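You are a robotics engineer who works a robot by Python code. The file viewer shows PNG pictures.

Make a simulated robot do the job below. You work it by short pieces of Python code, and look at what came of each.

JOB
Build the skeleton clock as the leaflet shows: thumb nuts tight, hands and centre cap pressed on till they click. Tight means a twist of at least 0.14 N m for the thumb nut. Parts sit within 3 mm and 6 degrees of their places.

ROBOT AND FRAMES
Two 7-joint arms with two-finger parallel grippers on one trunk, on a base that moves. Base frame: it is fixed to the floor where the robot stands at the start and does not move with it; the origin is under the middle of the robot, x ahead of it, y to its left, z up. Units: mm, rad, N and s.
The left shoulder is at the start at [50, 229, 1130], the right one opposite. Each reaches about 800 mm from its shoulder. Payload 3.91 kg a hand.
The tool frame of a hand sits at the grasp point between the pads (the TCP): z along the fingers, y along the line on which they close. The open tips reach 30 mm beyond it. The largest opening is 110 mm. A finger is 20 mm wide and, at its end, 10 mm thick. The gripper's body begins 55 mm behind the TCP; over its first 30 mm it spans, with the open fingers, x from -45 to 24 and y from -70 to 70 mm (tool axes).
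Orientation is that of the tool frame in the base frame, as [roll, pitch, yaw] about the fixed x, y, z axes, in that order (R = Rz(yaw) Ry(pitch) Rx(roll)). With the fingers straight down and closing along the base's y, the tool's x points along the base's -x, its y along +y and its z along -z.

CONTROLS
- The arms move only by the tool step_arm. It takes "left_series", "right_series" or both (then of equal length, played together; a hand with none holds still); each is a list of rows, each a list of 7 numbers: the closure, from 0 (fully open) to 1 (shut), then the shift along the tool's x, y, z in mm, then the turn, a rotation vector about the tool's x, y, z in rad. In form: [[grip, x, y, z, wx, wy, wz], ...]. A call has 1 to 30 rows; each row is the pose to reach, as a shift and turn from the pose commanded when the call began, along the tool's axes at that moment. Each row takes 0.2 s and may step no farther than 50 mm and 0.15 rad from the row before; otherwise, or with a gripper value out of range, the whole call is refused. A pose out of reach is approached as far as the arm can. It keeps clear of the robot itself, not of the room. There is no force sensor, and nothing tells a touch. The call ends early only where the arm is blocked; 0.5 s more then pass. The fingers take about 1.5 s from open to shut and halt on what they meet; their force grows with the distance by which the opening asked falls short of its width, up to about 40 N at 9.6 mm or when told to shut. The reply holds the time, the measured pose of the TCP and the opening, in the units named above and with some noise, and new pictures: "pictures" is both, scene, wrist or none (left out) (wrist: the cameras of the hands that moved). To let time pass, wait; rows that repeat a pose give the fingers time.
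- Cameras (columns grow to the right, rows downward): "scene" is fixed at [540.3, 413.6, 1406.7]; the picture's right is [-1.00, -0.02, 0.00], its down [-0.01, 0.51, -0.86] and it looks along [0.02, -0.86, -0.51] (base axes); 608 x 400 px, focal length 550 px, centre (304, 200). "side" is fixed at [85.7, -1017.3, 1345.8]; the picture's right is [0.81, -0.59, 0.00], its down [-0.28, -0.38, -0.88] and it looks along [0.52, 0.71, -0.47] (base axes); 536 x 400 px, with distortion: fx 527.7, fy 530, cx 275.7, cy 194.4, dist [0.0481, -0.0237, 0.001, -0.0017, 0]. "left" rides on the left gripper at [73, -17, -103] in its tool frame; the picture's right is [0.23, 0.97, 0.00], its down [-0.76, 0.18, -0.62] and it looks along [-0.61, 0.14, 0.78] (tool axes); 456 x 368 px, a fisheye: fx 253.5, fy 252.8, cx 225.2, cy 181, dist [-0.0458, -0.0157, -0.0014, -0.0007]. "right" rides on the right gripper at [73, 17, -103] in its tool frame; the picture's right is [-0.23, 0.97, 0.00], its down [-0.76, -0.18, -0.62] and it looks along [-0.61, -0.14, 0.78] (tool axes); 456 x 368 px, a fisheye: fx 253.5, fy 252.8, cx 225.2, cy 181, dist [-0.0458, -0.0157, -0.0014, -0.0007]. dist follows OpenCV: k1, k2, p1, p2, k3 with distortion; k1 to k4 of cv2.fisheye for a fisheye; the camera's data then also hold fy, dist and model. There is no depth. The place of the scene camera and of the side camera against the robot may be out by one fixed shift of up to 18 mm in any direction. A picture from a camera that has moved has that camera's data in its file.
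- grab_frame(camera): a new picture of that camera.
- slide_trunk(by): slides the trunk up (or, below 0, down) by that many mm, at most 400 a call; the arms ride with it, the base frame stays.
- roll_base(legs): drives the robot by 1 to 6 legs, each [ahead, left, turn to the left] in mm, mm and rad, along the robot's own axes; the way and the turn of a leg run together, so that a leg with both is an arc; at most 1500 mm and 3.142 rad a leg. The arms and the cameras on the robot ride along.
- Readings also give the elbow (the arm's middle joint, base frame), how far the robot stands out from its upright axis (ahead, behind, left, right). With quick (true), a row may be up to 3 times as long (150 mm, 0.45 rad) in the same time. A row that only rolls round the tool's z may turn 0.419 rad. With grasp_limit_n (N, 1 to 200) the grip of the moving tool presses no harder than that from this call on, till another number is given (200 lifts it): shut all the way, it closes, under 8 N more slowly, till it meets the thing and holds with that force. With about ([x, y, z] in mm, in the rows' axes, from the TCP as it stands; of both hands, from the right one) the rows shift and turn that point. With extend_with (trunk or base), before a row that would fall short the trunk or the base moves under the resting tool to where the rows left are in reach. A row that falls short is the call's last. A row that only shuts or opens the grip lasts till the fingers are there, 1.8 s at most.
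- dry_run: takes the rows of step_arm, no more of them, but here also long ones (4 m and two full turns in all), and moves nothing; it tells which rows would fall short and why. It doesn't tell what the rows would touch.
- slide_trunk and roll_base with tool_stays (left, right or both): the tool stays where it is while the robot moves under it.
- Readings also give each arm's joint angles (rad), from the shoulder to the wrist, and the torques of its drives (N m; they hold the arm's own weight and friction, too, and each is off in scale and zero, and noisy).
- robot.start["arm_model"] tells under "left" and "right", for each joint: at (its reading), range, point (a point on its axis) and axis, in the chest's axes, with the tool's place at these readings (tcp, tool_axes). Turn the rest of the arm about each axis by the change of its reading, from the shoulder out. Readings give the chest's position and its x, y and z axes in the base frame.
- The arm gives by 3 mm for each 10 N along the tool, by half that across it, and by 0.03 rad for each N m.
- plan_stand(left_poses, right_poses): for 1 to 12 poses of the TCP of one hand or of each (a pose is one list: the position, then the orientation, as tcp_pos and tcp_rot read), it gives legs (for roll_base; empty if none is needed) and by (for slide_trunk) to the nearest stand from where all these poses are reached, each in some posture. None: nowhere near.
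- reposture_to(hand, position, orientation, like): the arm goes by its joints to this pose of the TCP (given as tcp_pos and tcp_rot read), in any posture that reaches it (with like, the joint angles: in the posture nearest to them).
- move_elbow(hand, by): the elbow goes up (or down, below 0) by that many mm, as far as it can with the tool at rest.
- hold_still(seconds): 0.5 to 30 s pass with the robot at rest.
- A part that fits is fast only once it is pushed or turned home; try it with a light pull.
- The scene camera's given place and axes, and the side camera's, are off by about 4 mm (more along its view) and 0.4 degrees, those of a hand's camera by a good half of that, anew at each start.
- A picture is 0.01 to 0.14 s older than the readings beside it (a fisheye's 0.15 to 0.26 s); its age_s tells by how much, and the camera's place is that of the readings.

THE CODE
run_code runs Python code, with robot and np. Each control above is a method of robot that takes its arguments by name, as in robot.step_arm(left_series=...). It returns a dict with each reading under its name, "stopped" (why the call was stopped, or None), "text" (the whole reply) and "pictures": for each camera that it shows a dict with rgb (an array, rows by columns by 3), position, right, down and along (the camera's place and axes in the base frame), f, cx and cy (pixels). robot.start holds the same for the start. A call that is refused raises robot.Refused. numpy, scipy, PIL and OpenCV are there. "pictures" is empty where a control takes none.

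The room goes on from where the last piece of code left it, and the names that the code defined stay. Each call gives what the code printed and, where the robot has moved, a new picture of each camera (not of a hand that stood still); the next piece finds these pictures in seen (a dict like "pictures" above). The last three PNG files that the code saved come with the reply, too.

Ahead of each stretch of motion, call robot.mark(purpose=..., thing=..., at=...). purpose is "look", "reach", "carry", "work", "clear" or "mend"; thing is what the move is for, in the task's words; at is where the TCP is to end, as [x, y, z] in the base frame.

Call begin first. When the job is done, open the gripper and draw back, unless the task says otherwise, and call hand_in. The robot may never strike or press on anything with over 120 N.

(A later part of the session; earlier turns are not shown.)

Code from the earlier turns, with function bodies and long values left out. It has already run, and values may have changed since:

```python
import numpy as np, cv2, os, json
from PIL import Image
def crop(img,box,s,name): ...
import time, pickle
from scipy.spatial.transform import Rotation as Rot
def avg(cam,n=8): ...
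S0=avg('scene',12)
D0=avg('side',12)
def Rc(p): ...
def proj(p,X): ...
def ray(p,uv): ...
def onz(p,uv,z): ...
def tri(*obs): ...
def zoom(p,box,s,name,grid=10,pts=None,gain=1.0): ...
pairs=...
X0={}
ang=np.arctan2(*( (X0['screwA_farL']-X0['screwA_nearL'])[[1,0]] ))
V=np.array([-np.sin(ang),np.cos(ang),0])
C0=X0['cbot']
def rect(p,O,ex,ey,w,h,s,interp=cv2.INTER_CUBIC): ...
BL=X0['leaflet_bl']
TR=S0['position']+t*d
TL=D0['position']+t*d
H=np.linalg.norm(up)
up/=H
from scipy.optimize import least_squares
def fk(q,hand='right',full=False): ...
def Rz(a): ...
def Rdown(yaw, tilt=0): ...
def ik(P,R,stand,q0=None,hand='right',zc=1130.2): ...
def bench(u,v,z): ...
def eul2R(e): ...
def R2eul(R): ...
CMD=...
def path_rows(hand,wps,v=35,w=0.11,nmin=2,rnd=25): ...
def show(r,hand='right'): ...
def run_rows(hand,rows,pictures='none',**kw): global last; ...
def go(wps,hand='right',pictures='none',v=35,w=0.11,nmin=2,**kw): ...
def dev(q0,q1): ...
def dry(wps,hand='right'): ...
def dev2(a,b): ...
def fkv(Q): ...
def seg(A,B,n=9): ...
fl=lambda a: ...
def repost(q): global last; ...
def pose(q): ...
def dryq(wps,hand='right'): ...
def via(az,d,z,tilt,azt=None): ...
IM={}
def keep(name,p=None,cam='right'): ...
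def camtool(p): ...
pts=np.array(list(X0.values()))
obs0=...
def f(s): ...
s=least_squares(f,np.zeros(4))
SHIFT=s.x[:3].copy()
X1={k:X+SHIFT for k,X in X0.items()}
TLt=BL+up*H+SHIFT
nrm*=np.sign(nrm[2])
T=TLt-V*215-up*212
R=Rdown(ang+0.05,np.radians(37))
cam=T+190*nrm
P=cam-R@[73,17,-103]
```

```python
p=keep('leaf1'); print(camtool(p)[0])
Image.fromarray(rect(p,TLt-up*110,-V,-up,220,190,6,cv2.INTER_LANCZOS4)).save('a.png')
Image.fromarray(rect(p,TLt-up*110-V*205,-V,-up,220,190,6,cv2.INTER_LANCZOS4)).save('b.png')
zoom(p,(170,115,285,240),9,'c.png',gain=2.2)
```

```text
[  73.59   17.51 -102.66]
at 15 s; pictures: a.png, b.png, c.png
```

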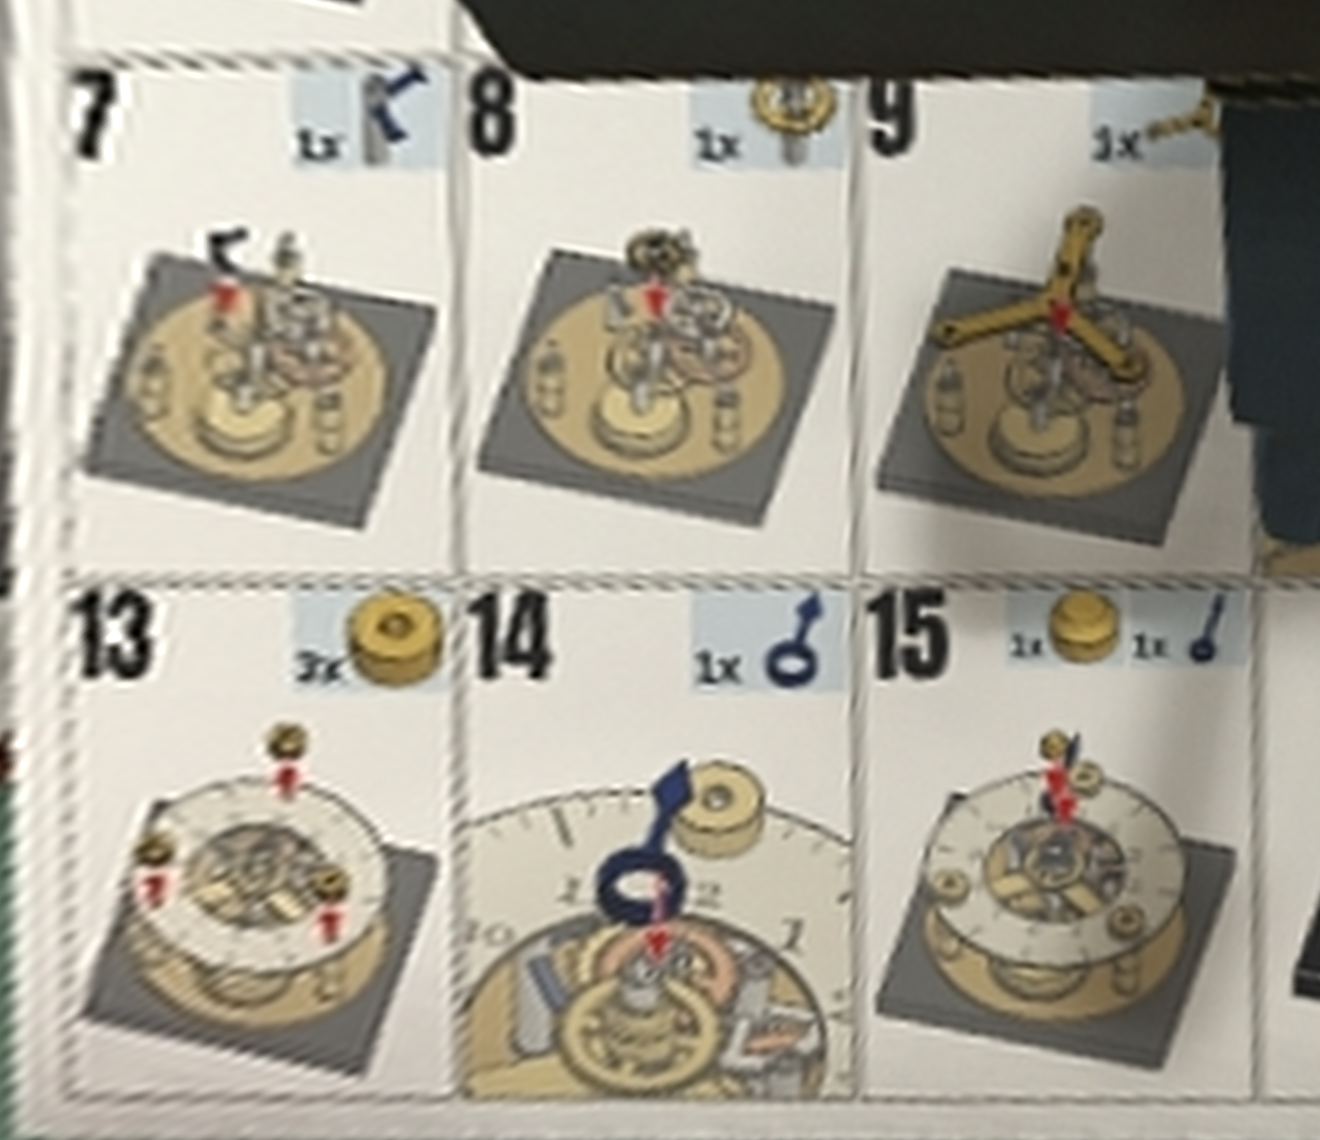

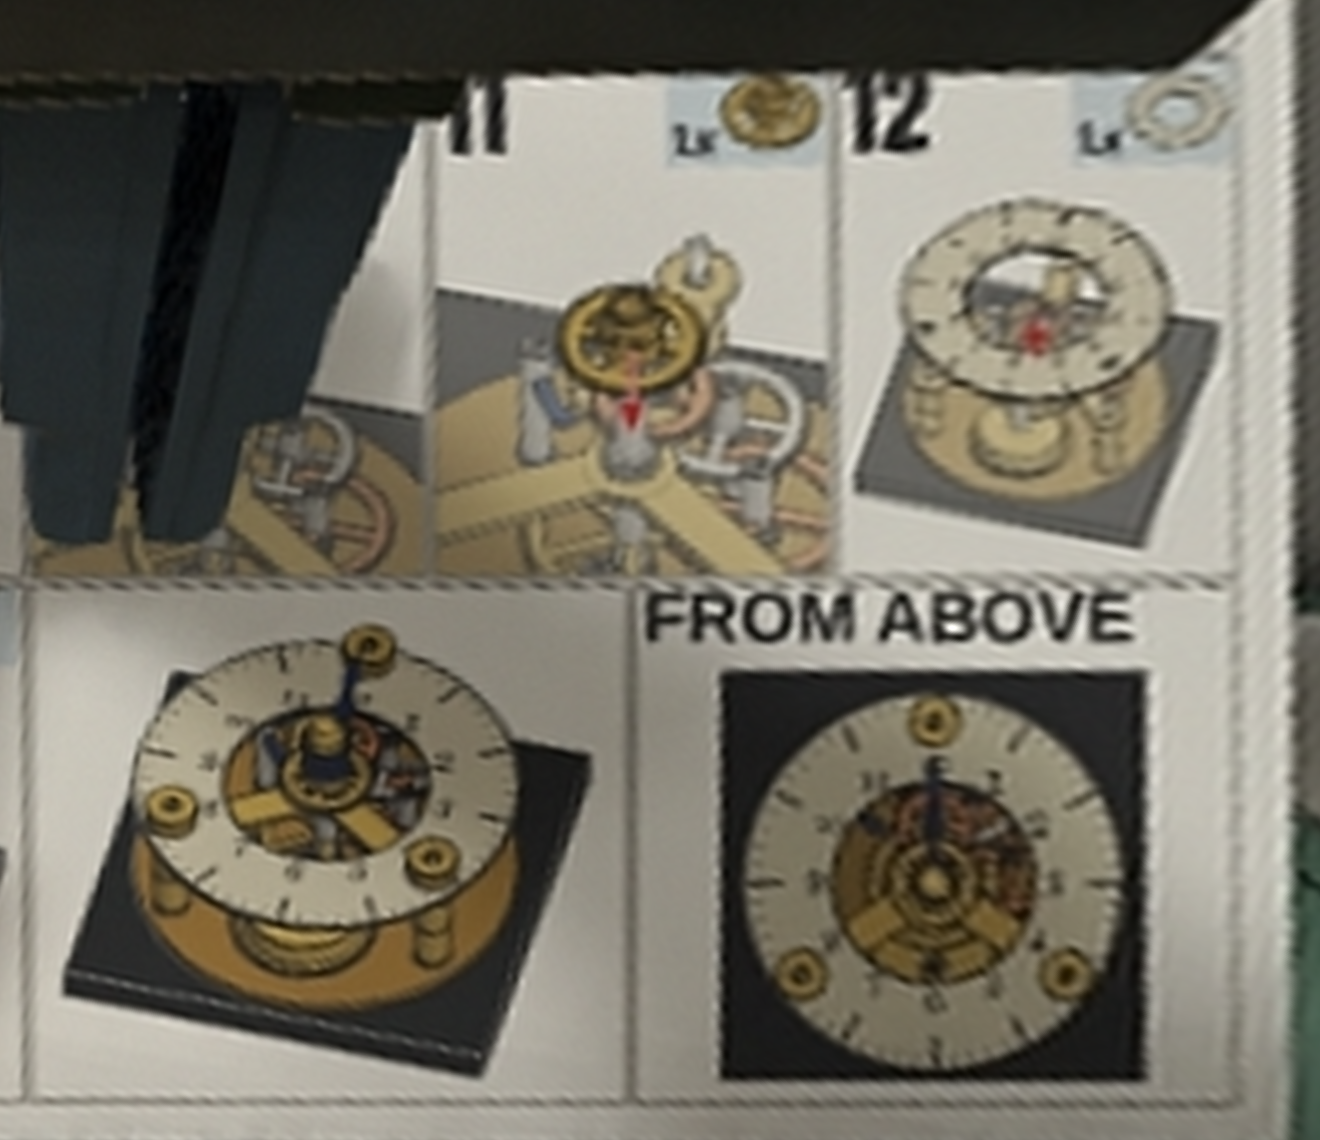

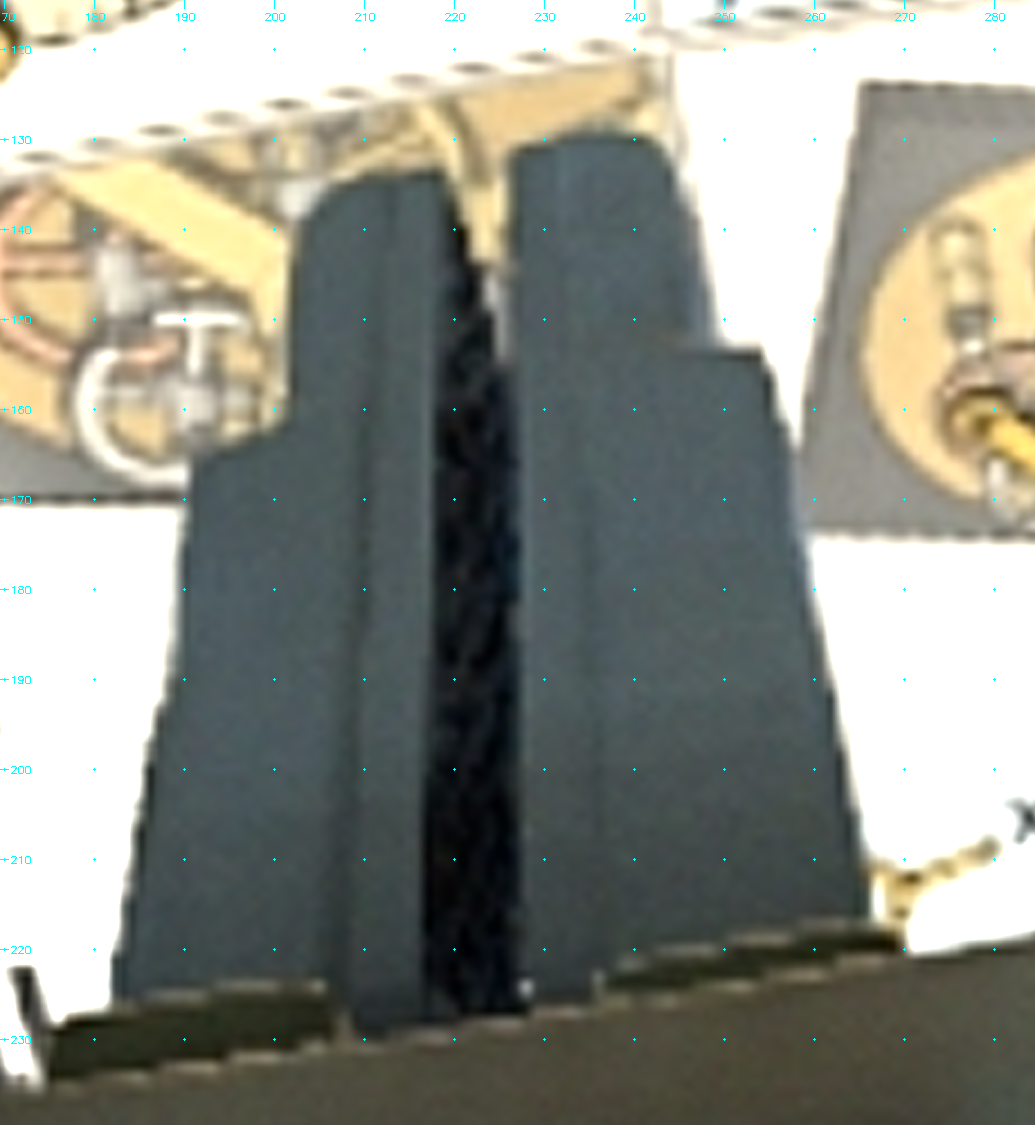

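```python
ang=ang-0.001
G=lambda w:float(1-w/110.)
RD=Rdown(ang)
P=np.r_[X1['pil1'][:2],843+30+28]
robot.mark(purpose='reach',thing='first pillar',at=fl(np.r_[P[:2],860]))
wps=[(np.array([640,-480,960.]),Rdown(ang,0.25),G(30)),(P+[30,4,25],RD,G(30)),(P,RD,G(30),20)]
print(dryq(wps))
r=go(wps,v=42)
```

```text
every row is in reach
t 17.5 stopped None tcp [ 457.5 -501.4  902.3] err [1.22 0.89 1.3 ] rot err mrad [ 0.77 -5.19  1.74] open 29.6
   q [1.656, 1.737, -1.812, 2.377, 1.445, -1.468, 0.81] tau [3.71, -1.19, 5.15, 1.04, 0.07, -0.01, 0.03] chest [187.7, -128.7, 1131.8]
at 18 s; pictures: scene, right, side
```

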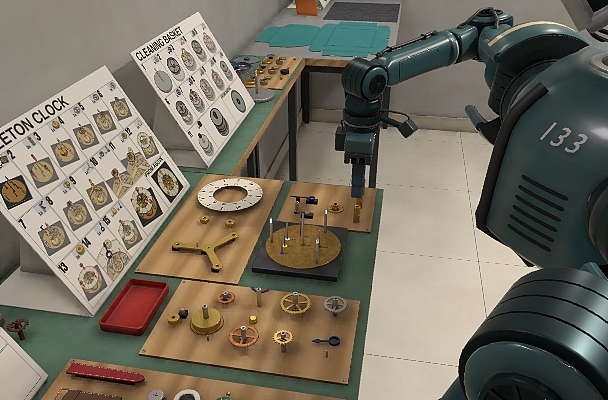

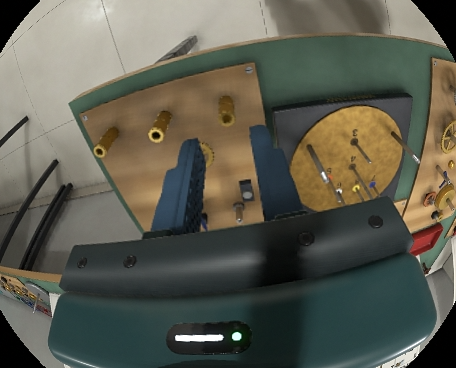

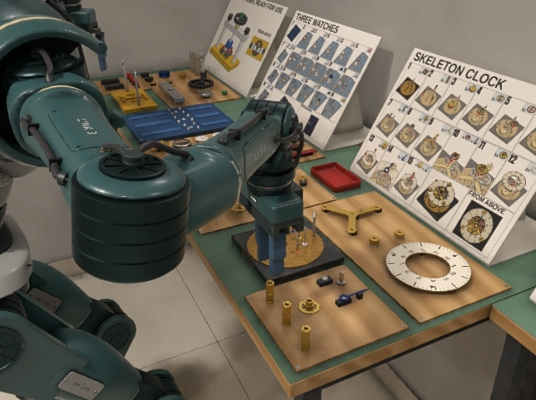

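```python
def keepall(name):
    p=keep(name)
    for c in('scene','side'):
        if c in seen: keep(name+'_'+c,seen[c])
    return p
p=keepall('p1h'); print(camtool(p)[0])
pts=np.array(list(X1.values()))
def toolpts(p,T):
    r=p['reading']; return np.array(r['right_tcp_pos'])+np.array(T)@eul2R(r['right_tcp_rot']).T
def tipc(w): return [[sx*10,sy*(w/2+t),30] for sx in(1,-1) for sy in(1,-1) for t in (0,10)]
zoom(p,(70,55,280,235),6,'a.png',pts=proj(p,np.r_[pts,toolpts(p,tipc(29.6))]),gain=1.3)
zoom(p,(270,85,430,225),8,'b.png',pts=proj(p,pts),gain=1.3)
a=zoom(seen['scene'],(330,170,390,230),10,None,pts=proj(seen['scene'],toolpts(p,tipc(29.6))-SHIFT))
b=zoom(seen['side'],(245,245,305,305),10,None,pts=proj(seen['side'],toolpts(p,tipc(29.6))-SHIFT),gain=1.3)
Image.fromarray(np.hstack([a,b])).save('c.png')
```

```text
[  73.63   17.02 -103.34]
at 18 s; pictures: a.png, b.png, c.png
```

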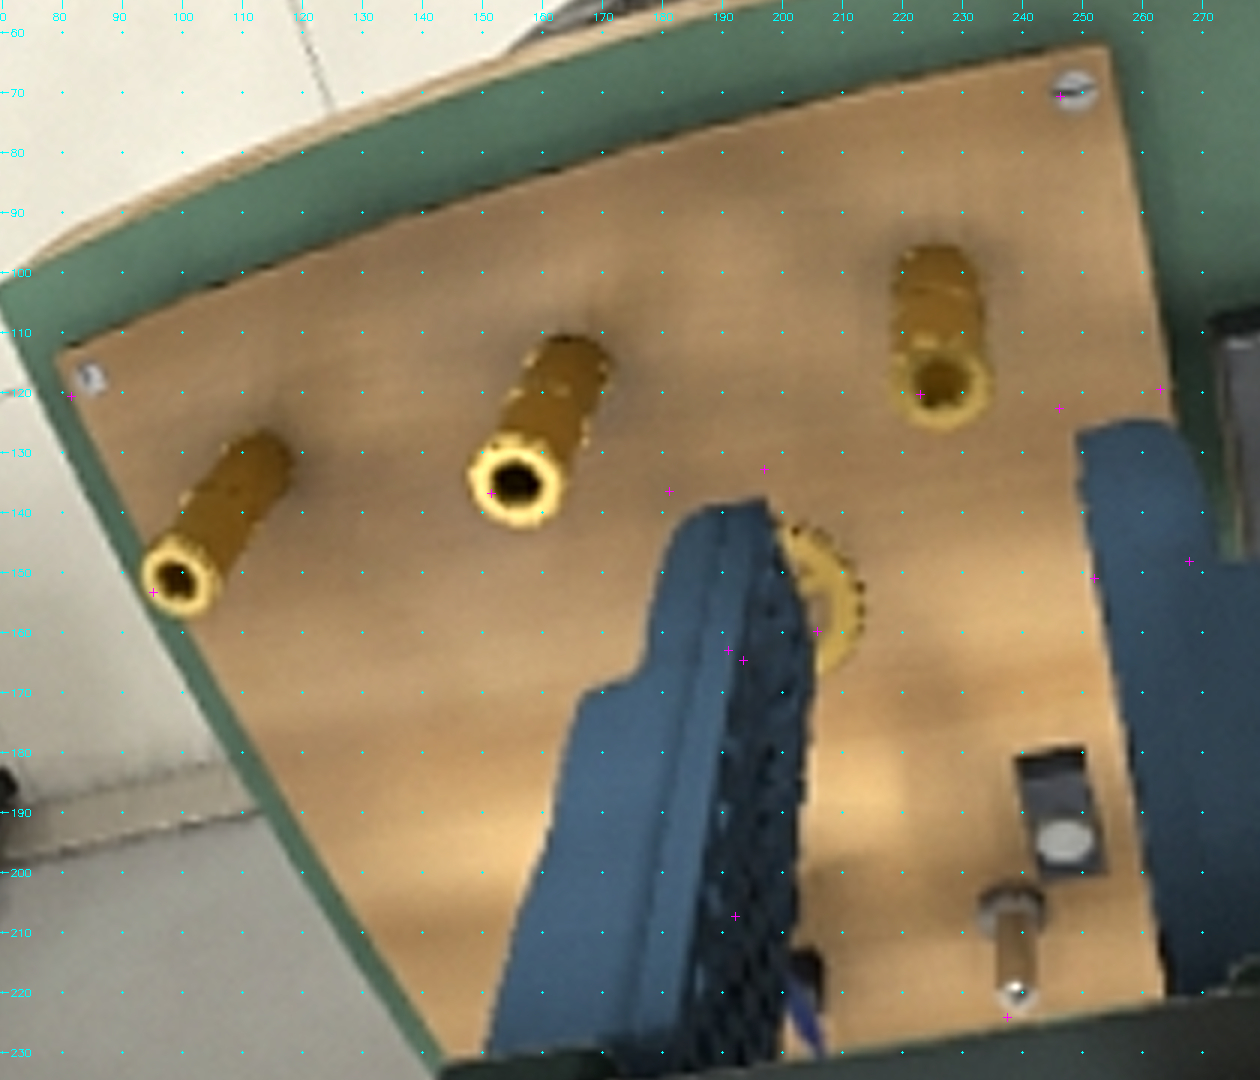

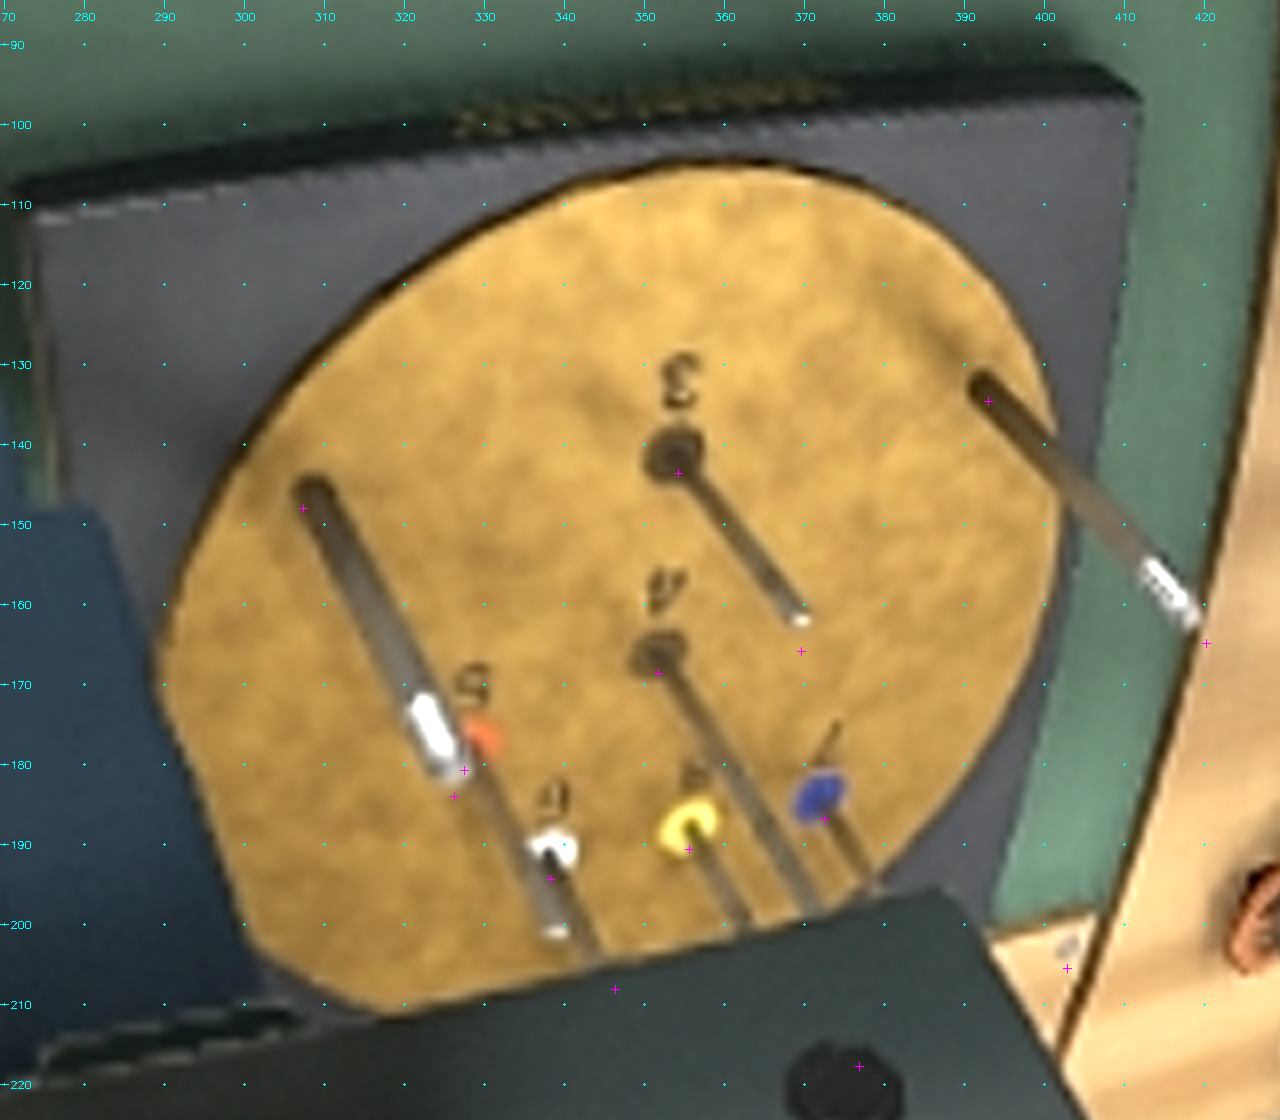

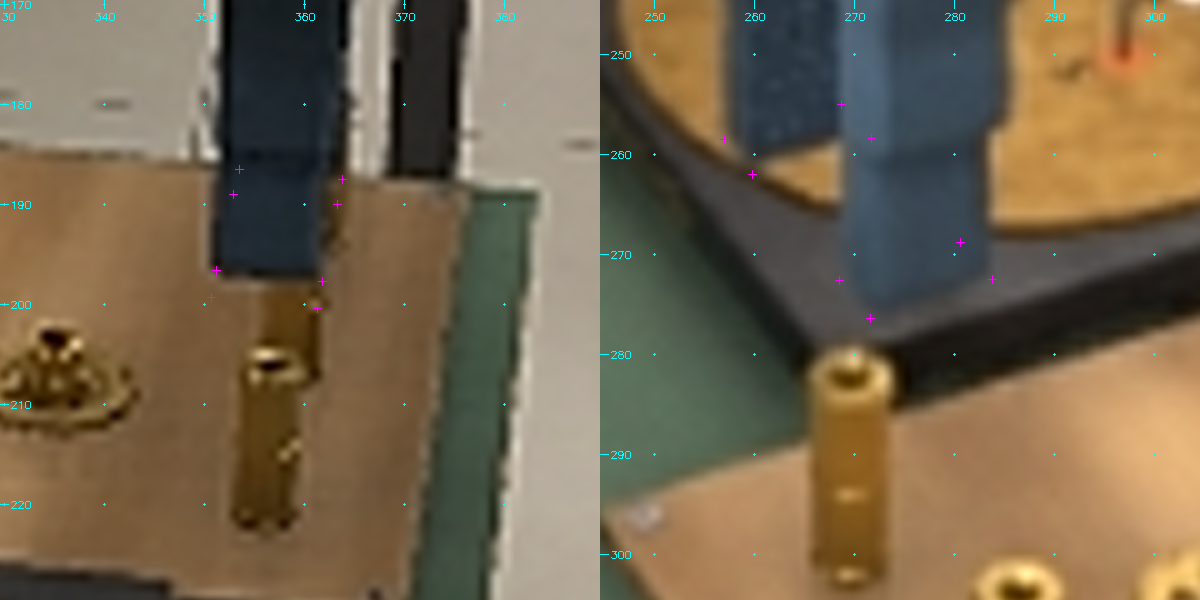

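```python
from scipy.ndimage import map_coordinates, gaussian_filter
def samp(img,uv):
    return np.stack([map_coordinates(img[...,c].astype(np.float32),[uv[...,1],uv[...,0]],order=3,mode='nearest') for c in range(3)],-1)
def edges(p,uv,nrm,rng_=2.5,sign=0,w=None,minmag=4):
    """sub-pixel edge search along normals. sign=+1: brighter along the normal."""
    if 'pre' not in p: p['pre']=np.stack([gaussian_filter(np.asarray(p['rgb'][...,c],np.float32),0.5) for c in range(3)],-1)
    s=np.arange(-rng_-0.5,rng_+0.51,0.1); Q=uv[:,None]+s[None,:,None]*nrm[:,None]; I=samp(p['pre'],Q)
    dI=(I[:,10:]-I[:,:-10]); s=s[5:-5]
    if w is not None: g=dI@np.array(w,float)
    elif sign: g=sign*dI.mean(-1)*1.7
    else: g=np.linalg.norm(dI,axis=-1)
    i=g.argmax(1); mag=g[np.arange(len(g)),i]; ok=(i>0)&(i<len(s)-1)&(mag>minmag)
    return uv+s[i][:,None]*nrm,ok,mag
def line_edges(p,a,b,n=12,**kw):
    a=np.array(a,float);b=np.array(b,float); uv=a+(b-a)*np.linspace(0,1,n)[:,None]; t=(b-a)/np.linalg.norm(b-a); nr=np.tile([-t[1],t[0]],(n,1))
    e,ok,m=edges(p,uv,nr,**kw); return e[ok]
a=zoom(IM['start'],(70,140,160,250),7,None,gain=1.5); b=zoom(IM['start'],(305,105,395,215),7,None,gain=1.5)
Image.fromarray(np.hstack([a,b])).save('a.png')
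a=zoom(IM['pre'],(70,140,160,250),7,None,gain=2.5); b=zoom(IM['pre'],(305,105,395,215),7,None,gain=2.5)
Image.fromarray(np.hstack([a,b])).save('b.png')
```

```text
at 18 s; pictures: a.png, b.png
```

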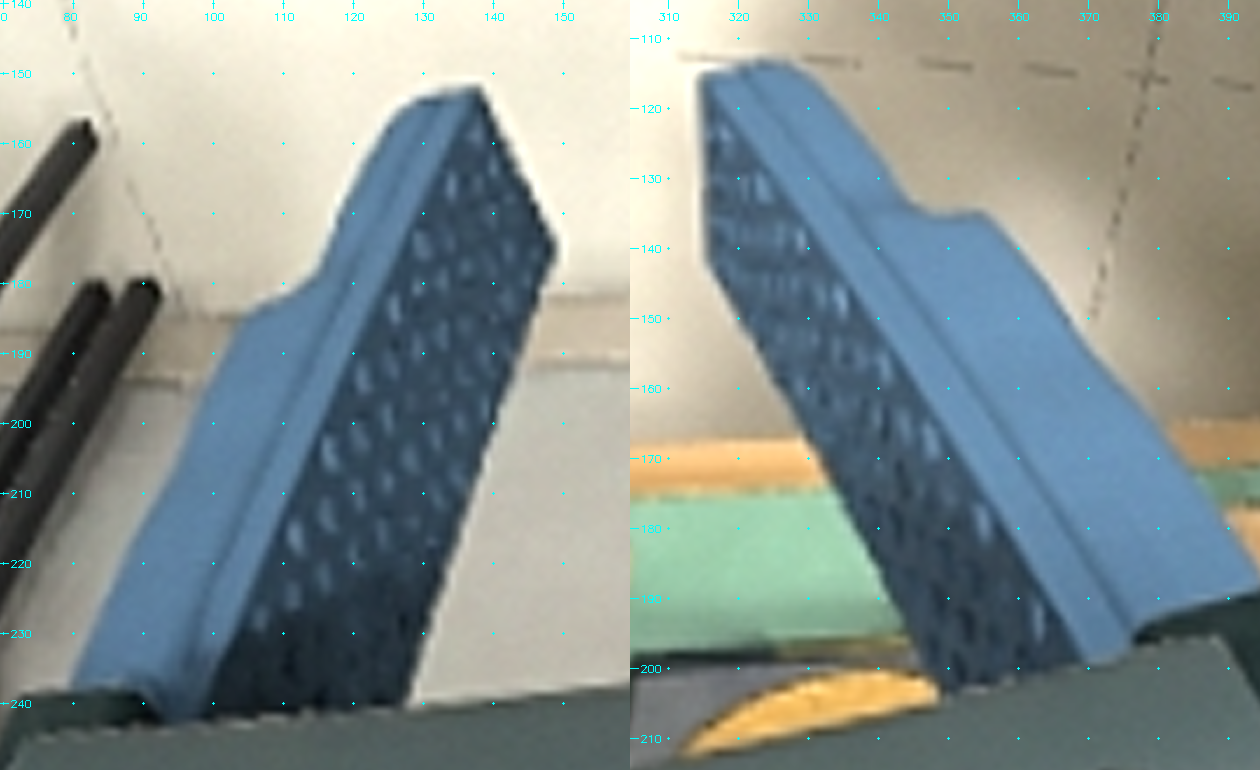

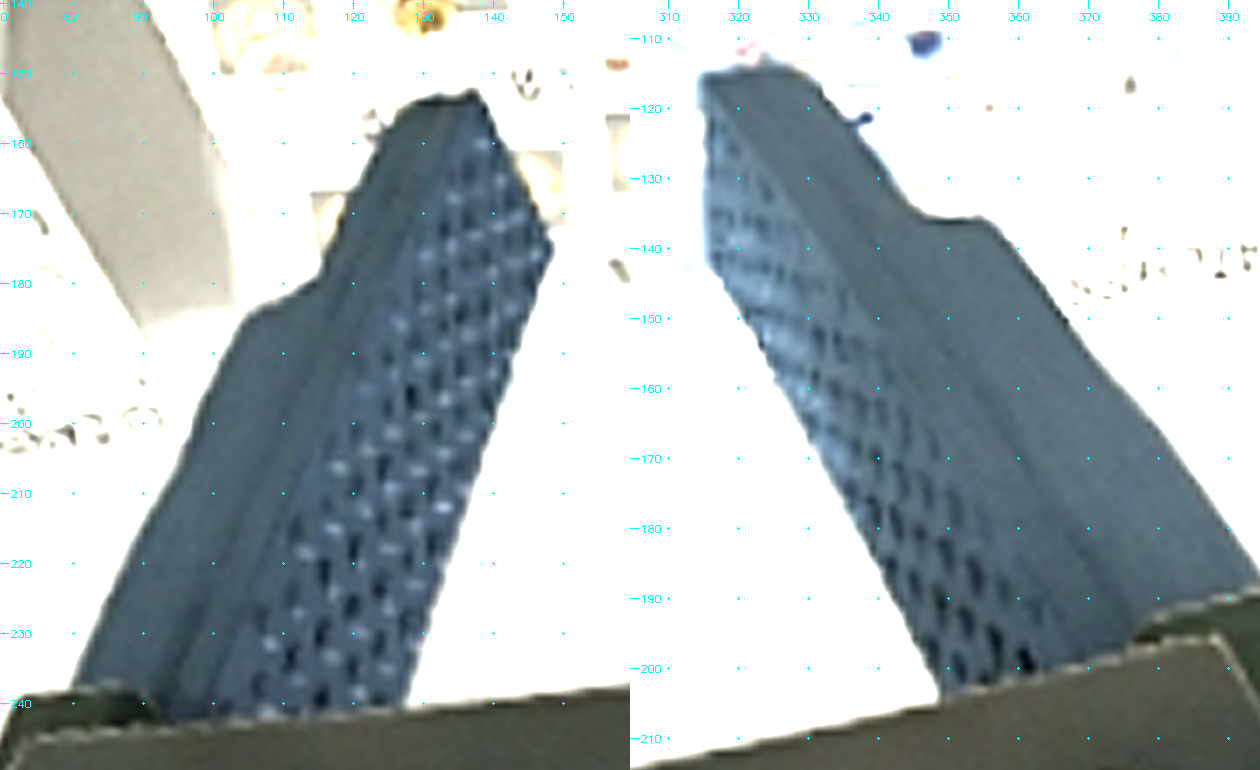

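```python
FE=[] # (edge px, side, kind, opening)
def addf(n,w,side,kind,a,b,**kw):
    e=line_edges(IM[n],a,b,n=10,rng_=1.5,**kw); FE.append((e,side,kind,w)); 
addf('start',109.9,-1,'near',(136,157),(101,239)); addf('start',109.9,-1,'far',(148,179),(128.5,238)); addf('start',109.9,-1,'tip',(139,154.5),(148,172.5))
addf('start',109.9,1,'near',(318,120),(366,195)); addf('start',109.9,1,'far',(317,145),(344,194)); addf('start',109.9,1,'tip',(314.7,118),(315,139))
addf('p1h',29.6,-1,'near',(196.5,145),(184,224)); addf('p1h',29.6,-1,'far',(205.5,170),(202,210)); addf('p1h',29.6,-1,'tip',(198.3,140),(204.5,160))
addf('p1h',29.6,1,'far',(252.5,154),(263.5,217)); addf('p1h',29.6,1,'tip',(249,129),(251.5,148))
addf('leaf1',2.6,-1,'near',(218.6,142),(216.6,225))
FC=[((138,152),-1,1,109.9),((149,174.7),-1,-1,109.9),((314.5,115),1,1,109.9),((315.2,142),1,-1,109.9),((197.5,137.6),-1,1,29.6),((248.8,126.6),1,1,29.6),((219,133.5),-1,1,2.6),((226.2,131),1,1,2.6)]
CAM0=dict(position=np.array([73,17,-103.]),f=253.5,fy=252.8,cx=225.2,cy=181.,dist=IM['start']['dist'],model='fisheye')
Rn=np.mean([camtool(IM[n])[1] for n in('start','pre','leaf0','leaf1','p1h')],0); Rn=Rot.from_matrix(Rn).as_matrix()
for n in('start','pre','leaf0','leaf1','p1h'): print(n,camtool(IM[n])[0],1000*Rot.from_matrix(camtool(IM[n])[1]@Rn.T).as_rotvec())
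def mk(base,pos,R):
    q={k:v for k,v in base.items() if k in('f','fy','cx','cy','dist','model','rgb','pre')}; q.update(position=np.array(pos,float),right=R[:,0],down=R[:,1],along=R[:,2]); return q
def hcam(x): return mk(CAM0,CAM0['position']+x[:3],Rot.from_rotvec(x[3:6]/1000).as_matrix()@Rn)
def linedist(p,uv,A,d):
    r=ray(p,uv); n=np.cross(r,d); n/=np.linalg.norm(n,axis=1,keepdims=True); dist=n@(A-p['position'])
    return dist/np.linalg.norm(A-p['position'])*p['f']
def fres(x,hw,zt,dy):
    c=hcam(x); out=[]
    for e,s,k,w in FE:
        y=s*(w/2+dy)
        A,d={'near':([hw,y,5],[0,0,1]),'far':([-hw,y,5],[0,0,1]),'tip':([0,y,zt],[1,0,0])}[k]
        out.append(linedist(c,e,np.array(A,float),np.array(d,float))*0.5)
    for uv,s,sx,w in FC: out.append(proj(c,[sx*hw,s*(w/2+dy),zt])[0]-uv)
    return np.concatenate(out)
s=least_squares(lambda x:np.r_[fres(x,*x[6:9])/0.3,x[:3]/2.5,x[3:6]/4,(x[6]-10)/0.5,(x[7]-30)/2,x[8]/0.5],np.r_[np.zeros(6),10,30,0])
print(s.x,np.sqrt(np.diag(np.linalg.inv(s.jac.T@s.jac)))); print(np.std(fres(s.x,*s.x[6:9]))); print(fres(s.x,*s.x[6:9]))
```

```text
start [  73.01   18.32 -101.46] [1.89 0.15 0.91]
pre [  71.86   15.88 -103.24] [-0.46 -1.07  0.63]
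leaf0 [  72.7    19.28 -102.49] [ 0.1  -0.65 -0.26]
leaf1 [  73.59   17.51 -102.66] [-1.64  0.74  0.36]
p1h [  73.63   17.02 -103.34] [ 0.12  0.83 -1.65]
[ 3.04  0.25 -0.84 -1.76 -3.62  6.42  9.36 28.04  0.44] [0.34 0.23 1.57 1.31 2.69 1.41 0.06 1.56 0.06]
0.3690980205660156
[ 0.47 -0.95 -1.09 -0.68 -1.24  0.13  0.06  0.07  0.1   0.06 -0.06 -0.11 -0.09 -0.1  -0.21 -0.04  0.04  0.18  0.07  0.01  0.06 -0.1  -0.    0.15  0.1  -0.31
 -0.38 -0.47 -0.49 -0.63  0.03  0.14  0.06 -0.03  0.   -0.03 -0.04 -0.16  0.02 -0.01 -0.02 -0.11 -0.09 -0.14 -0.18 -0.03  0.13  0.18  0.22  0.11 -0.81  0.05
 -0.1   0.29  0.1   0.03 -0.24  0.23 -0.03 -0.14 -0.42 -0.06  0.13 -0.42 -0.05  0.03  0.12 -0.15  0.04 -0.28  0.06  0.25  0.68  0.72  0.69  0.61  0.52  0.47
  0.47  0.19  0.27  0.24 -0.19 -0.2  -0.31  0.46  0.5   0.09  0.33  0.52  0.3   0.44 -0.34  0.55  0.38  0.24  0.15  0.04  0.3   0.23  0.13  0.08  0.3   0.31
  0.38  0.1  -0.65  0.26  0.25 -0.15 -0.12  0.1  -0.96  0.35  0.4  -0.68 -1.02  0.59]
at 18 s; pictures: none, as the robot has not moved
```

```python
IM['S0']=S0; IM['D0']=D0
OBS={'S0':{k:a for k,(a,b) in pairs.items()},'D0':{k:b for k,(a,b) in pairs.items()}}
for n,o in obs0.items(): OBS[n]=dict(o)
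OBS['p1h']={'pil1':(226.4,118.8),'pil2':(155.6,134.8),'pil3':(99.6,151),'screwC':(248.7,69.7),'screwC2':(84.7,117.5),'cannon':(239,220),'barrelpin':(353.8,141.3),'barrelpintop':(369.6,161.8),'cbot':(351.8,166.3),'red':(329.2,176.7),'white':(338.5,190.4),'yellow':(355.6,187.7),'blue':(372,184),'stud2bot':(308.7,146.3),'stud2top':(326,180.5),'stud1bot':(392.3,132.7),'stud1top':(418,161.3),'screwB':(403,203)}
for n in OBS:
    for k in('leaflet_bl','ctop'): OBS[n].pop(k,None)
LM={k:X.copy() for k,X in X1.items()}
def tcp(p):
    r=p['reading']; return np.array(r['right_tcp_pos'],float),eul2R(r['right_tcp_rot'])
rv=lambda v:Rot.from_rotvec(np.asarray(v)/1000).as_matrix()
def wcam(p,he,d=np.zeros(6)):
    P,R=tcp(p); R=rv(d[3:])@R; c=hcam(he); return mk(p,P+d[:3]+R@c['position'],R@Rc(c))
def fcam(p,d): return mk(p,p['position']+d[:3],rv(d[3:])@Rc(p))
HE=s.x.copy(); FD={'S0':np.r_[SHIFT,0,0,0],'D0':np.r_[SHIFT,0,0,0]}; PD={}
FX={'S0':{},'D0':{}}  # tool points seen by fixed cameras
VERT=[('stud1top','stud1bot'),('stud2top','stud2bot'),('stud3top','stud3bot'),('barrelpintop','barrelpin')]
SAMEZ=[['cbot','barrelpin','red','white','yellow','blue','stud1bot','stud2bot','stud3bot'],['stud1top','stud2top','stud3top'],['pil1','pil2','pil3'],['screwA_nearR','screwA_nearL','screwA_farL','screwA_farR','screwB','screwB2','screwC','screwC2'],['nut1','nut2','nut3'],['bridgec','bridge1','bridge2','bridge3']]
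def bundle(sp=0.6,sr=1.5,verbose=True):
    global HE
    hs=[n for n in OBS if n not in FD]; ks=sorted({k for o in OBS.values() for k in o}); ki={k:i for i,k in enumerate(ks)}
    x0=np.r_[HE,FD['S0'],FD['D0'],np.concatenate([PD.get(n,np.zeros(6)) for n in hs]),np.concatenate([LM[k] for k in ks])]; o=21+6*len(hs)
    pre={n:([ki[k] for k in ob],np.array(list(ob.values()),float)) for n,ob in OBS.items()}
    def f(x,rep=False):
        L=x[o:].reshape(-1,3); out=[fres(x,*x[6:9])/0.5,x[:3]/2.5,x[3:6]/4,[(x[6]-10)/0.5,(x[7]-30)/2,x[8]/0.5],(x[9:12]-x[15:18])/5,x[12:15]/7,x[18:21]/7]
        for n in OBS:
            if n in FD: c=fcam(IM[n],x[9:15] if n=='S0' else x[15:21]); sg=0.35
            else:
                i=21+6*hs.index(n); d=x[i:i+6]; c=wcam(IM[n],x[:6],d); out+=[d[:3]/sp,d[3:]/sr]; sg=0.6 if n in('start','pre','leaf0') else 0.35
            e=proj(c,L[pre[n][0]])-pre[n][1]; out.append(e.ravel()/sg)
            if rep: print(n,'rms',round(np.sqrt((e**2).mean()),2),'worst',list(OBS[n])[np.abs(e).max(1).argmax()],round(np.abs(e).max(),2),'d',x[9:15] if n=='S0' else x[15:21] if n=='D0' else d)
        for a,b in VERT:
            if a in ki and b in ki: out.append((L[ki[a]]-L[ki[b]])[:2]/0.05)
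        for g in SAMEZ:
            z=L[[ki[k] for k in g if k in ki],2]; out.append((z-z.mean())/0.05)
        return np.concatenate(out)
    s=least_squares(f,x0,loss='soft_l1',f_scale=2.0,max_nfev=12); x=s.x
    HE=x[:9].copy(); FD['S0']=x[9:15].copy(); FD['D0']=x[15:21].copy()
    for i,n in enumerate(hs): PD[n]=x[21+6*i:27+6*i].copy()
    for k in ks: LM[k]=x[o+3*ki[k]:o+3*ki[k]+3].copy()
    if verbose: f(x,True); print('HE',HE)
t=time.time(); bundle(); print(time.time()-t)
def clockuv():
    global UC,VC,AC
    d=LM['stud3bot']-0.5*(LM['stud1bot']+LM['stud2bot']); e=LM['stud1bot']-LM['stud2bot']
    AC=0.5*(np.arctan2(d[1],d[0])+np.arctan2(e[1],e[0])-np.pi/2); UC=Rz(AC)[:,0]; VC=Rz(AC)[:,1]
clockuv(); print(np.degrees(AC))
for k in['cbot','barrelpin','barrelpintop','red','white','yellow','blue','stud1top','stud2top','stud3top','pil1','pil2','pil3','screwC']:
    d=LM[k]-LM['cbot']; print(k,LM[k],np.array([d@UC,d@VC,d[2]]))
P,R=tcp(IM['p1h']); d=PD['p1h']; print('pil1 in tool',(rv(d[3:])@R).T@(LM['pil1']-P-d[:3]))
```

```text
S0 rms 0.26 worst screwC2 1.81 d [-1.58 -8.49 -7.45  0.41 -1.04 -2.03]
D0 rms 0.19 worst screwB 0.56 d [-0.59 -7.96 -7.65 -0.57  0.32  0.66]
start rms 0.35 worst hourwheel 0.88 d [-0.33  0.19 -0.29  0.17  0.49  0.19]
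pre rms 0.43 worst nut2 1.07 d [ 0.76 -0.03  1.99 -1.01 -0.74  1.1 ]
leaf0 rms 0.33 worst leaflet_br 0.42 d [ 0.95  0.2   0.77 -0.12 -0.55  0.5 ]
p1h rms 0.25 worst stud2bot 0.73 d [ 0.01 -1.69  2.35 -0.8   0.11  0.87]
HE [ 2.9  -0.1  -1.93 -2.12 -4.73  3.04  9.41 26.39  0.33]
24.468016862869263
-9.482098942934094
cbot [ 559.14 -405.12  819.11] [0. 0. 0.]
barrelpin [ 529.26 -400.14  819.11] [-30.29  -0.01   0.  ]
barrelpintop [ 529.26 -400.14  854.39] [-30.3   -0.01  35.29]
red [ 563.52 -432.36  819.11] [  8.8  -26.15   0.  ]
white [ 587.8 -423.4  819.1] [ 31.27 -13.32  -0.  ]
yellow [ 591.8  -402.19  819.11] [31.73  8.27  0.  ]
blue [ 595.44 -380.17  819.11] [31.69 30.58  0.  ]
stud1top [ 533.84 -352.67  870.18] [-33.6   47.56  51.07]
stud2top [ 518.22 -446.21  870.17] [-33.59 -47.28  51.06]
stud3top [ 616.14 -414.49  870.18] [57.76  0.14 51.07]
pil1 [ 456.63 -501.99  842.53] [ -85.16 -112.44   23.43]
pil2 [ 447.18 -556.45  842.53] [ -85.51 -167.71   23.43]
pil3 [ 438.32 -610.73  842.53] [ -85.3  -222.71   23.42]
screwC [ 437.   -474.23  807.41] [-109.08  -88.29  -11.7 ]
pil1 in tool [ 1.36  0.89 62.11]
at 18 s; pictures: none, as the robot has not moved
```

```python
RD=Rdown(AC)
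c=CMD['right']; P,R=tcp(IM['p1h'])
dP=R@[1.36,0.89,0]; dP[2]=-49.5
Pg=c['P']+dP+np.array([-0.3,0,0])
r=go([(Pg,RD,G(30))],v=16)
```

```text
t 18.8 stopped None tcp [ 456.3 -503.6  850.7] err [ 1.52 -2.41 -0.8 ] rot err mrad [ 0.42 -1.08  3.9 ] open 29.6
   q [1.543, 1.693, -1.911, 2.33, 1.312, -1.302, 0.834] tau [3.78, 0.45, 5.23, 1.85, -0.03, -0.02, 0.07] chest [187.7, -128.7, 1131.8]
at 19 s; pictures: scene, right, side
```

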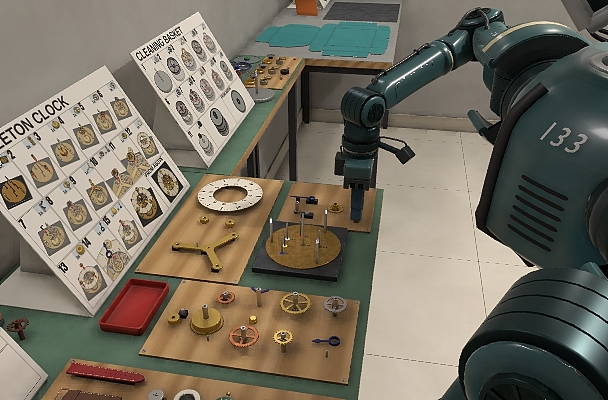

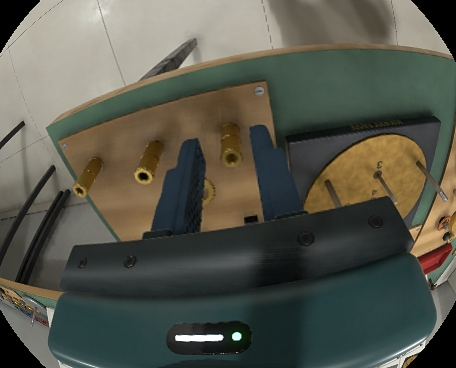

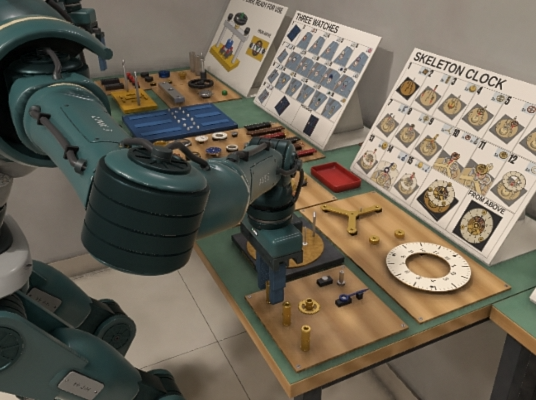

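```python
p=keepall('p1g'); print(camtool(p)[0])
def lmpts(c,ks=None): return proj(c,np.array([LM[k] for k in (ks or LM)]))
c=wcam(p,HE,PD['p1h'])
zoom(p,(55,75,280,215),6,'a.png',pts=lmpts(c),gain=1.4)
zoom(p,(280,110,456,215),7,'b.png',pts=lmpts(c),gain=1.4)
```

```text
[  73.3    18.39 -102.96]
at 19 s; pictures: a.png, b.png
```

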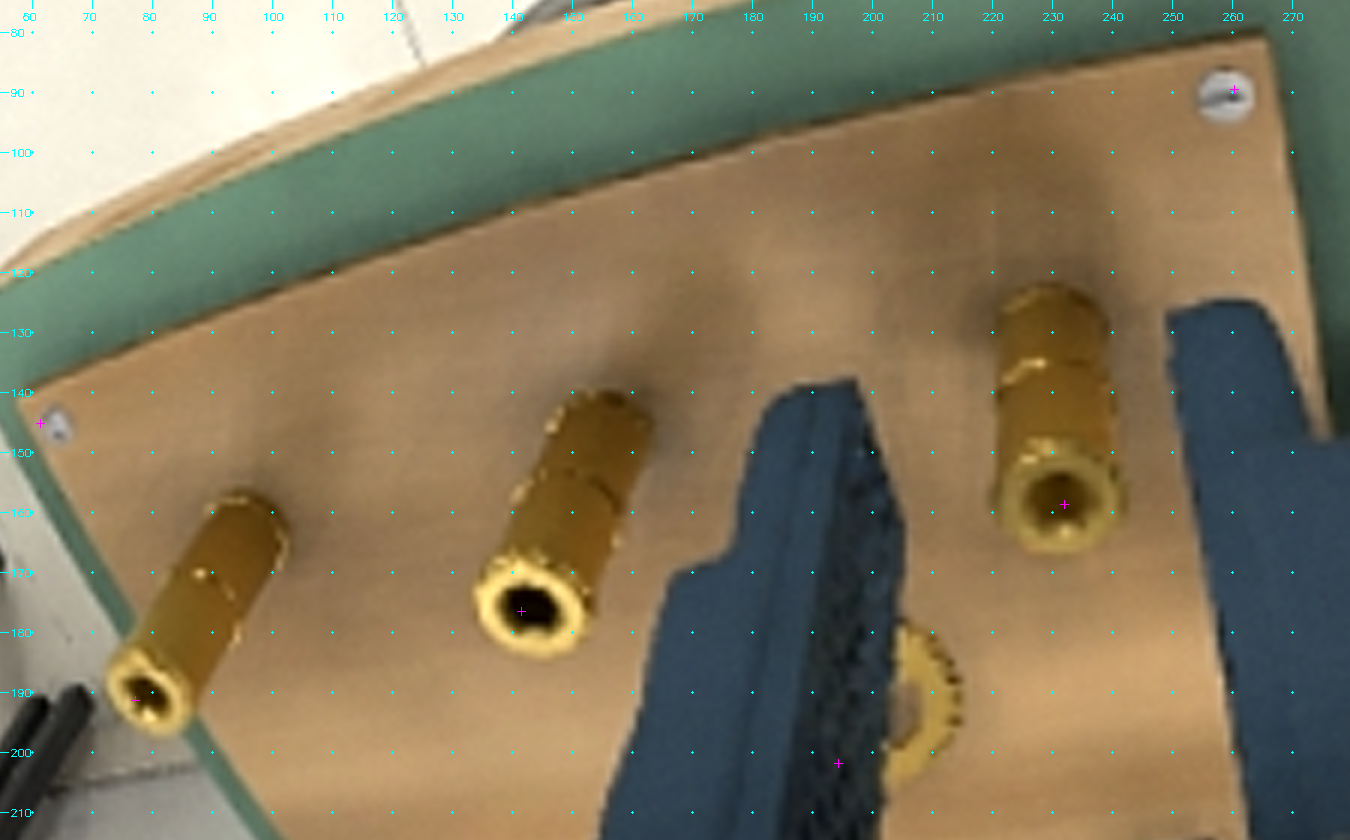

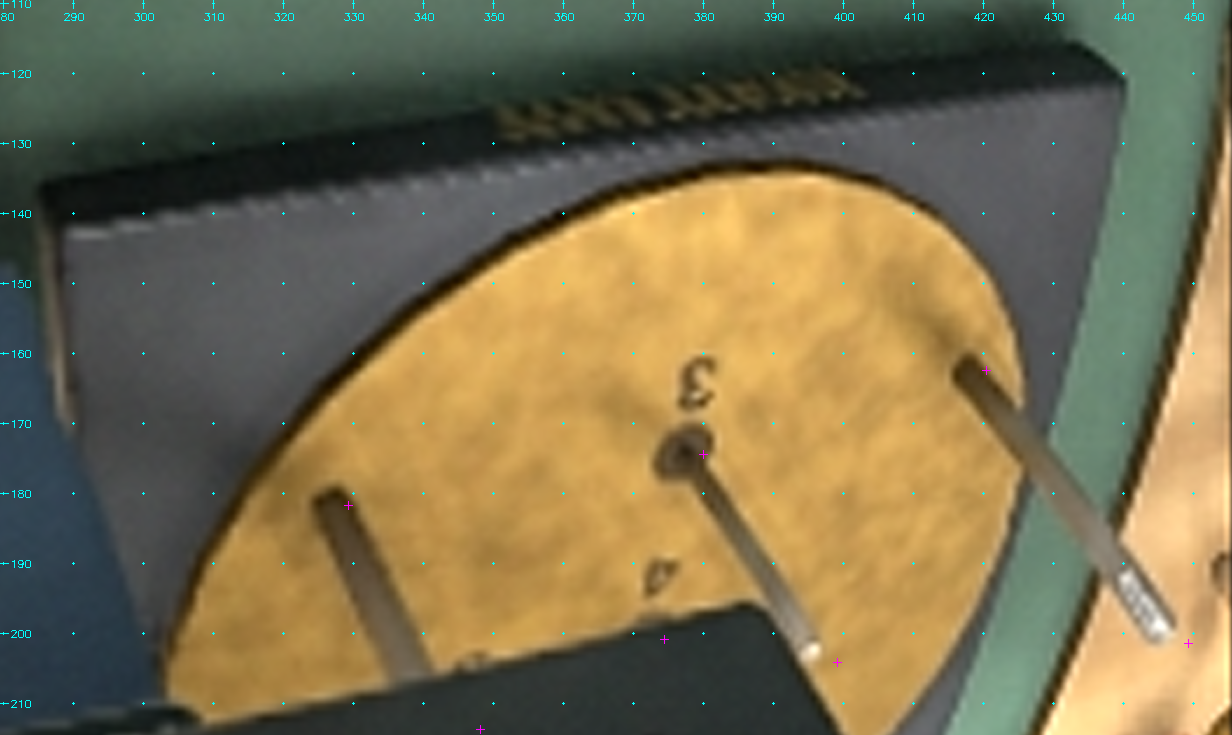

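```python
OBS['p1g']={'pil1':(231.3,157.7),'pil2':(143.3,175.7),'pil3':(79.5,190.2),'screwC':(259,90.5),'screwC2':(64.3,145.3),'barrelpin':(377.3,174.2),'barrelpintop':(395,202.2),'stud2bot':(326.7,181.2),'stud1bot':(417.7,162.3),'stud1top':(445.3,199.3)}
OBS['S0'].pop('screwC2')
bundle(sp=1.5,sr=3)
def truepose(n):
    P,R=tcp(IM[n]); d=PD[n]; return P+d[:3],rv(d[3:])@R
def intool(n,X):
    P,R=truepose(n); return (np.array(X)-P)@R
for n in PD:
    p=IM[n]; c=wcam(p,HE,PD[n]); P,R=tcp(p)
    print(n,'true-reading',PD[n],'| givencam-reading',p['position']-(P+R@[73,17,-103]),'| cmd-reading',p['cmd']['P']-P if 'cmd' in p else '')
print(intool('p1g',LM['pil1']),intool('p1h',LM['pil1']))
```

```text
S0 rms 0.18 worst barrelpintop 0.7 d [  3.75  -8.46 -16.45  -4.67   1.02  -6.85]
D0 rms 0.18 worst screwB 0.62 d [  1.77  -4.84 -14.99   2.02  -0.28   0.23]
start rms 0.31 worst hourwheel 0.76 d [-0.39  0.34 -0.53  0.43  1.38  0.49]
pre rms 0.3 worst nut2 0.63 d [ 0.72  0.16  0.05 -2.43 -1.86  2.35]
leaf0 rms 0.09 worst leaflet_br 0.17 d [ 0.35  0.52 -0.15  0.86 -0.22  0.28]
p1h rms 0.18 worst stud2bot 0.43 d [ 0.37 -1.32  0.38 -1.11 -0.81  0.54]
p1g rms 0.2 worst stud1top 0.4 d [-1.49 -0.24  4.27  0.37  0.75  0.87]
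HE [ 2.99 -0.22 -1.75 -3.21 -2.68  2.71  9.43 27.25  0.45]
start true-reading [-0.39  0.34 -0.53  0.43  1.38  0.49] | givencam-reading [-0.01  1.32 -1.54] | cmd-reading 
pre true-reading [ 0.72  0.16  0.05 -2.43 -1.86  2.35] | givencam-reading [ 0.18 -1.16  1.11] | cmd-reading [ 0.3 -0.3  1.2]
leaf0 true-reading [ 0.35  0.52 -0.15  0.86 -0.22  0.28] | givencam-reading [0.95 2.16 0.  ] | cmd-reading [0. 0. 0.]
p1h true-reading [ 0.37 -1.32  0.38 -1.11 -0.81  0.54] | givencam-reading [-0.62  0.13  0.34] | cmd-reading [-1.22 -0.89 -1.3 ]
p1g true-reading [-1.49 -0.24  4.27  0.37  0.75  0.87] | givencam-reading [-0.07  1.42 -0.04] | cmd-reading [-1.52  2.41  0.8 ]
[-1.28  2.66 14.52] [ 1.93  1.04 62.21]
at 19 s; pictures: none, as the robot has not moved
```

```python
g=robot.grab_frame(camera='right'); p2=g['pictures']['right']; p=IM['p1g']
print(p['age_s'],p2['age_s'],p['position'],p2['position'])
d=np.abs(p2['rgb'].astype(float)-p['rgb']); print(d.mean(),d.max())
def gray(p): return cv2.cvtColor(np.asarray(p['rgb'],np.float32),cv2.COLOR_RGB2GRAY)
def shift(pa,pb,box):
    x0,y0,x1,y1=box; W_=np.eye(2,3,dtype=np.float32); W_[:,2]=[x0,y0]
    cc,W_=cv2.findTransformECC(gray(pa)[y0:y1,x0:x1],gray(pb),W_,cv2.MOTION_TRANSLATION,(3,50,1e-5),None,1); return W_[:,2]-[x0,y0],cc
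print(shift(p,p2,(130,135,170,190)),shift(p,p2,(360,150,400,195)))
a=zoom(IM['p1h_scene'],(330,130,390,230),8,None,gain=1.6);b=zoom(IM['p1g_scene'],(330,130,390,230),8,None,gain=1.6)
Image.fromarray(np.hstack([a,b])).save('a.png')
```

```text
0.235 0.235 [ 386.8 -473.7  953.6] [ 386.8 -473.7  953.6]
1.513209541062802 8.0
(array([-0.,  0.]), 0.9993458732153453) (array([-0.01, -0.01]), 0.9985150473277858)
at 19 s; pictures: a.png
```

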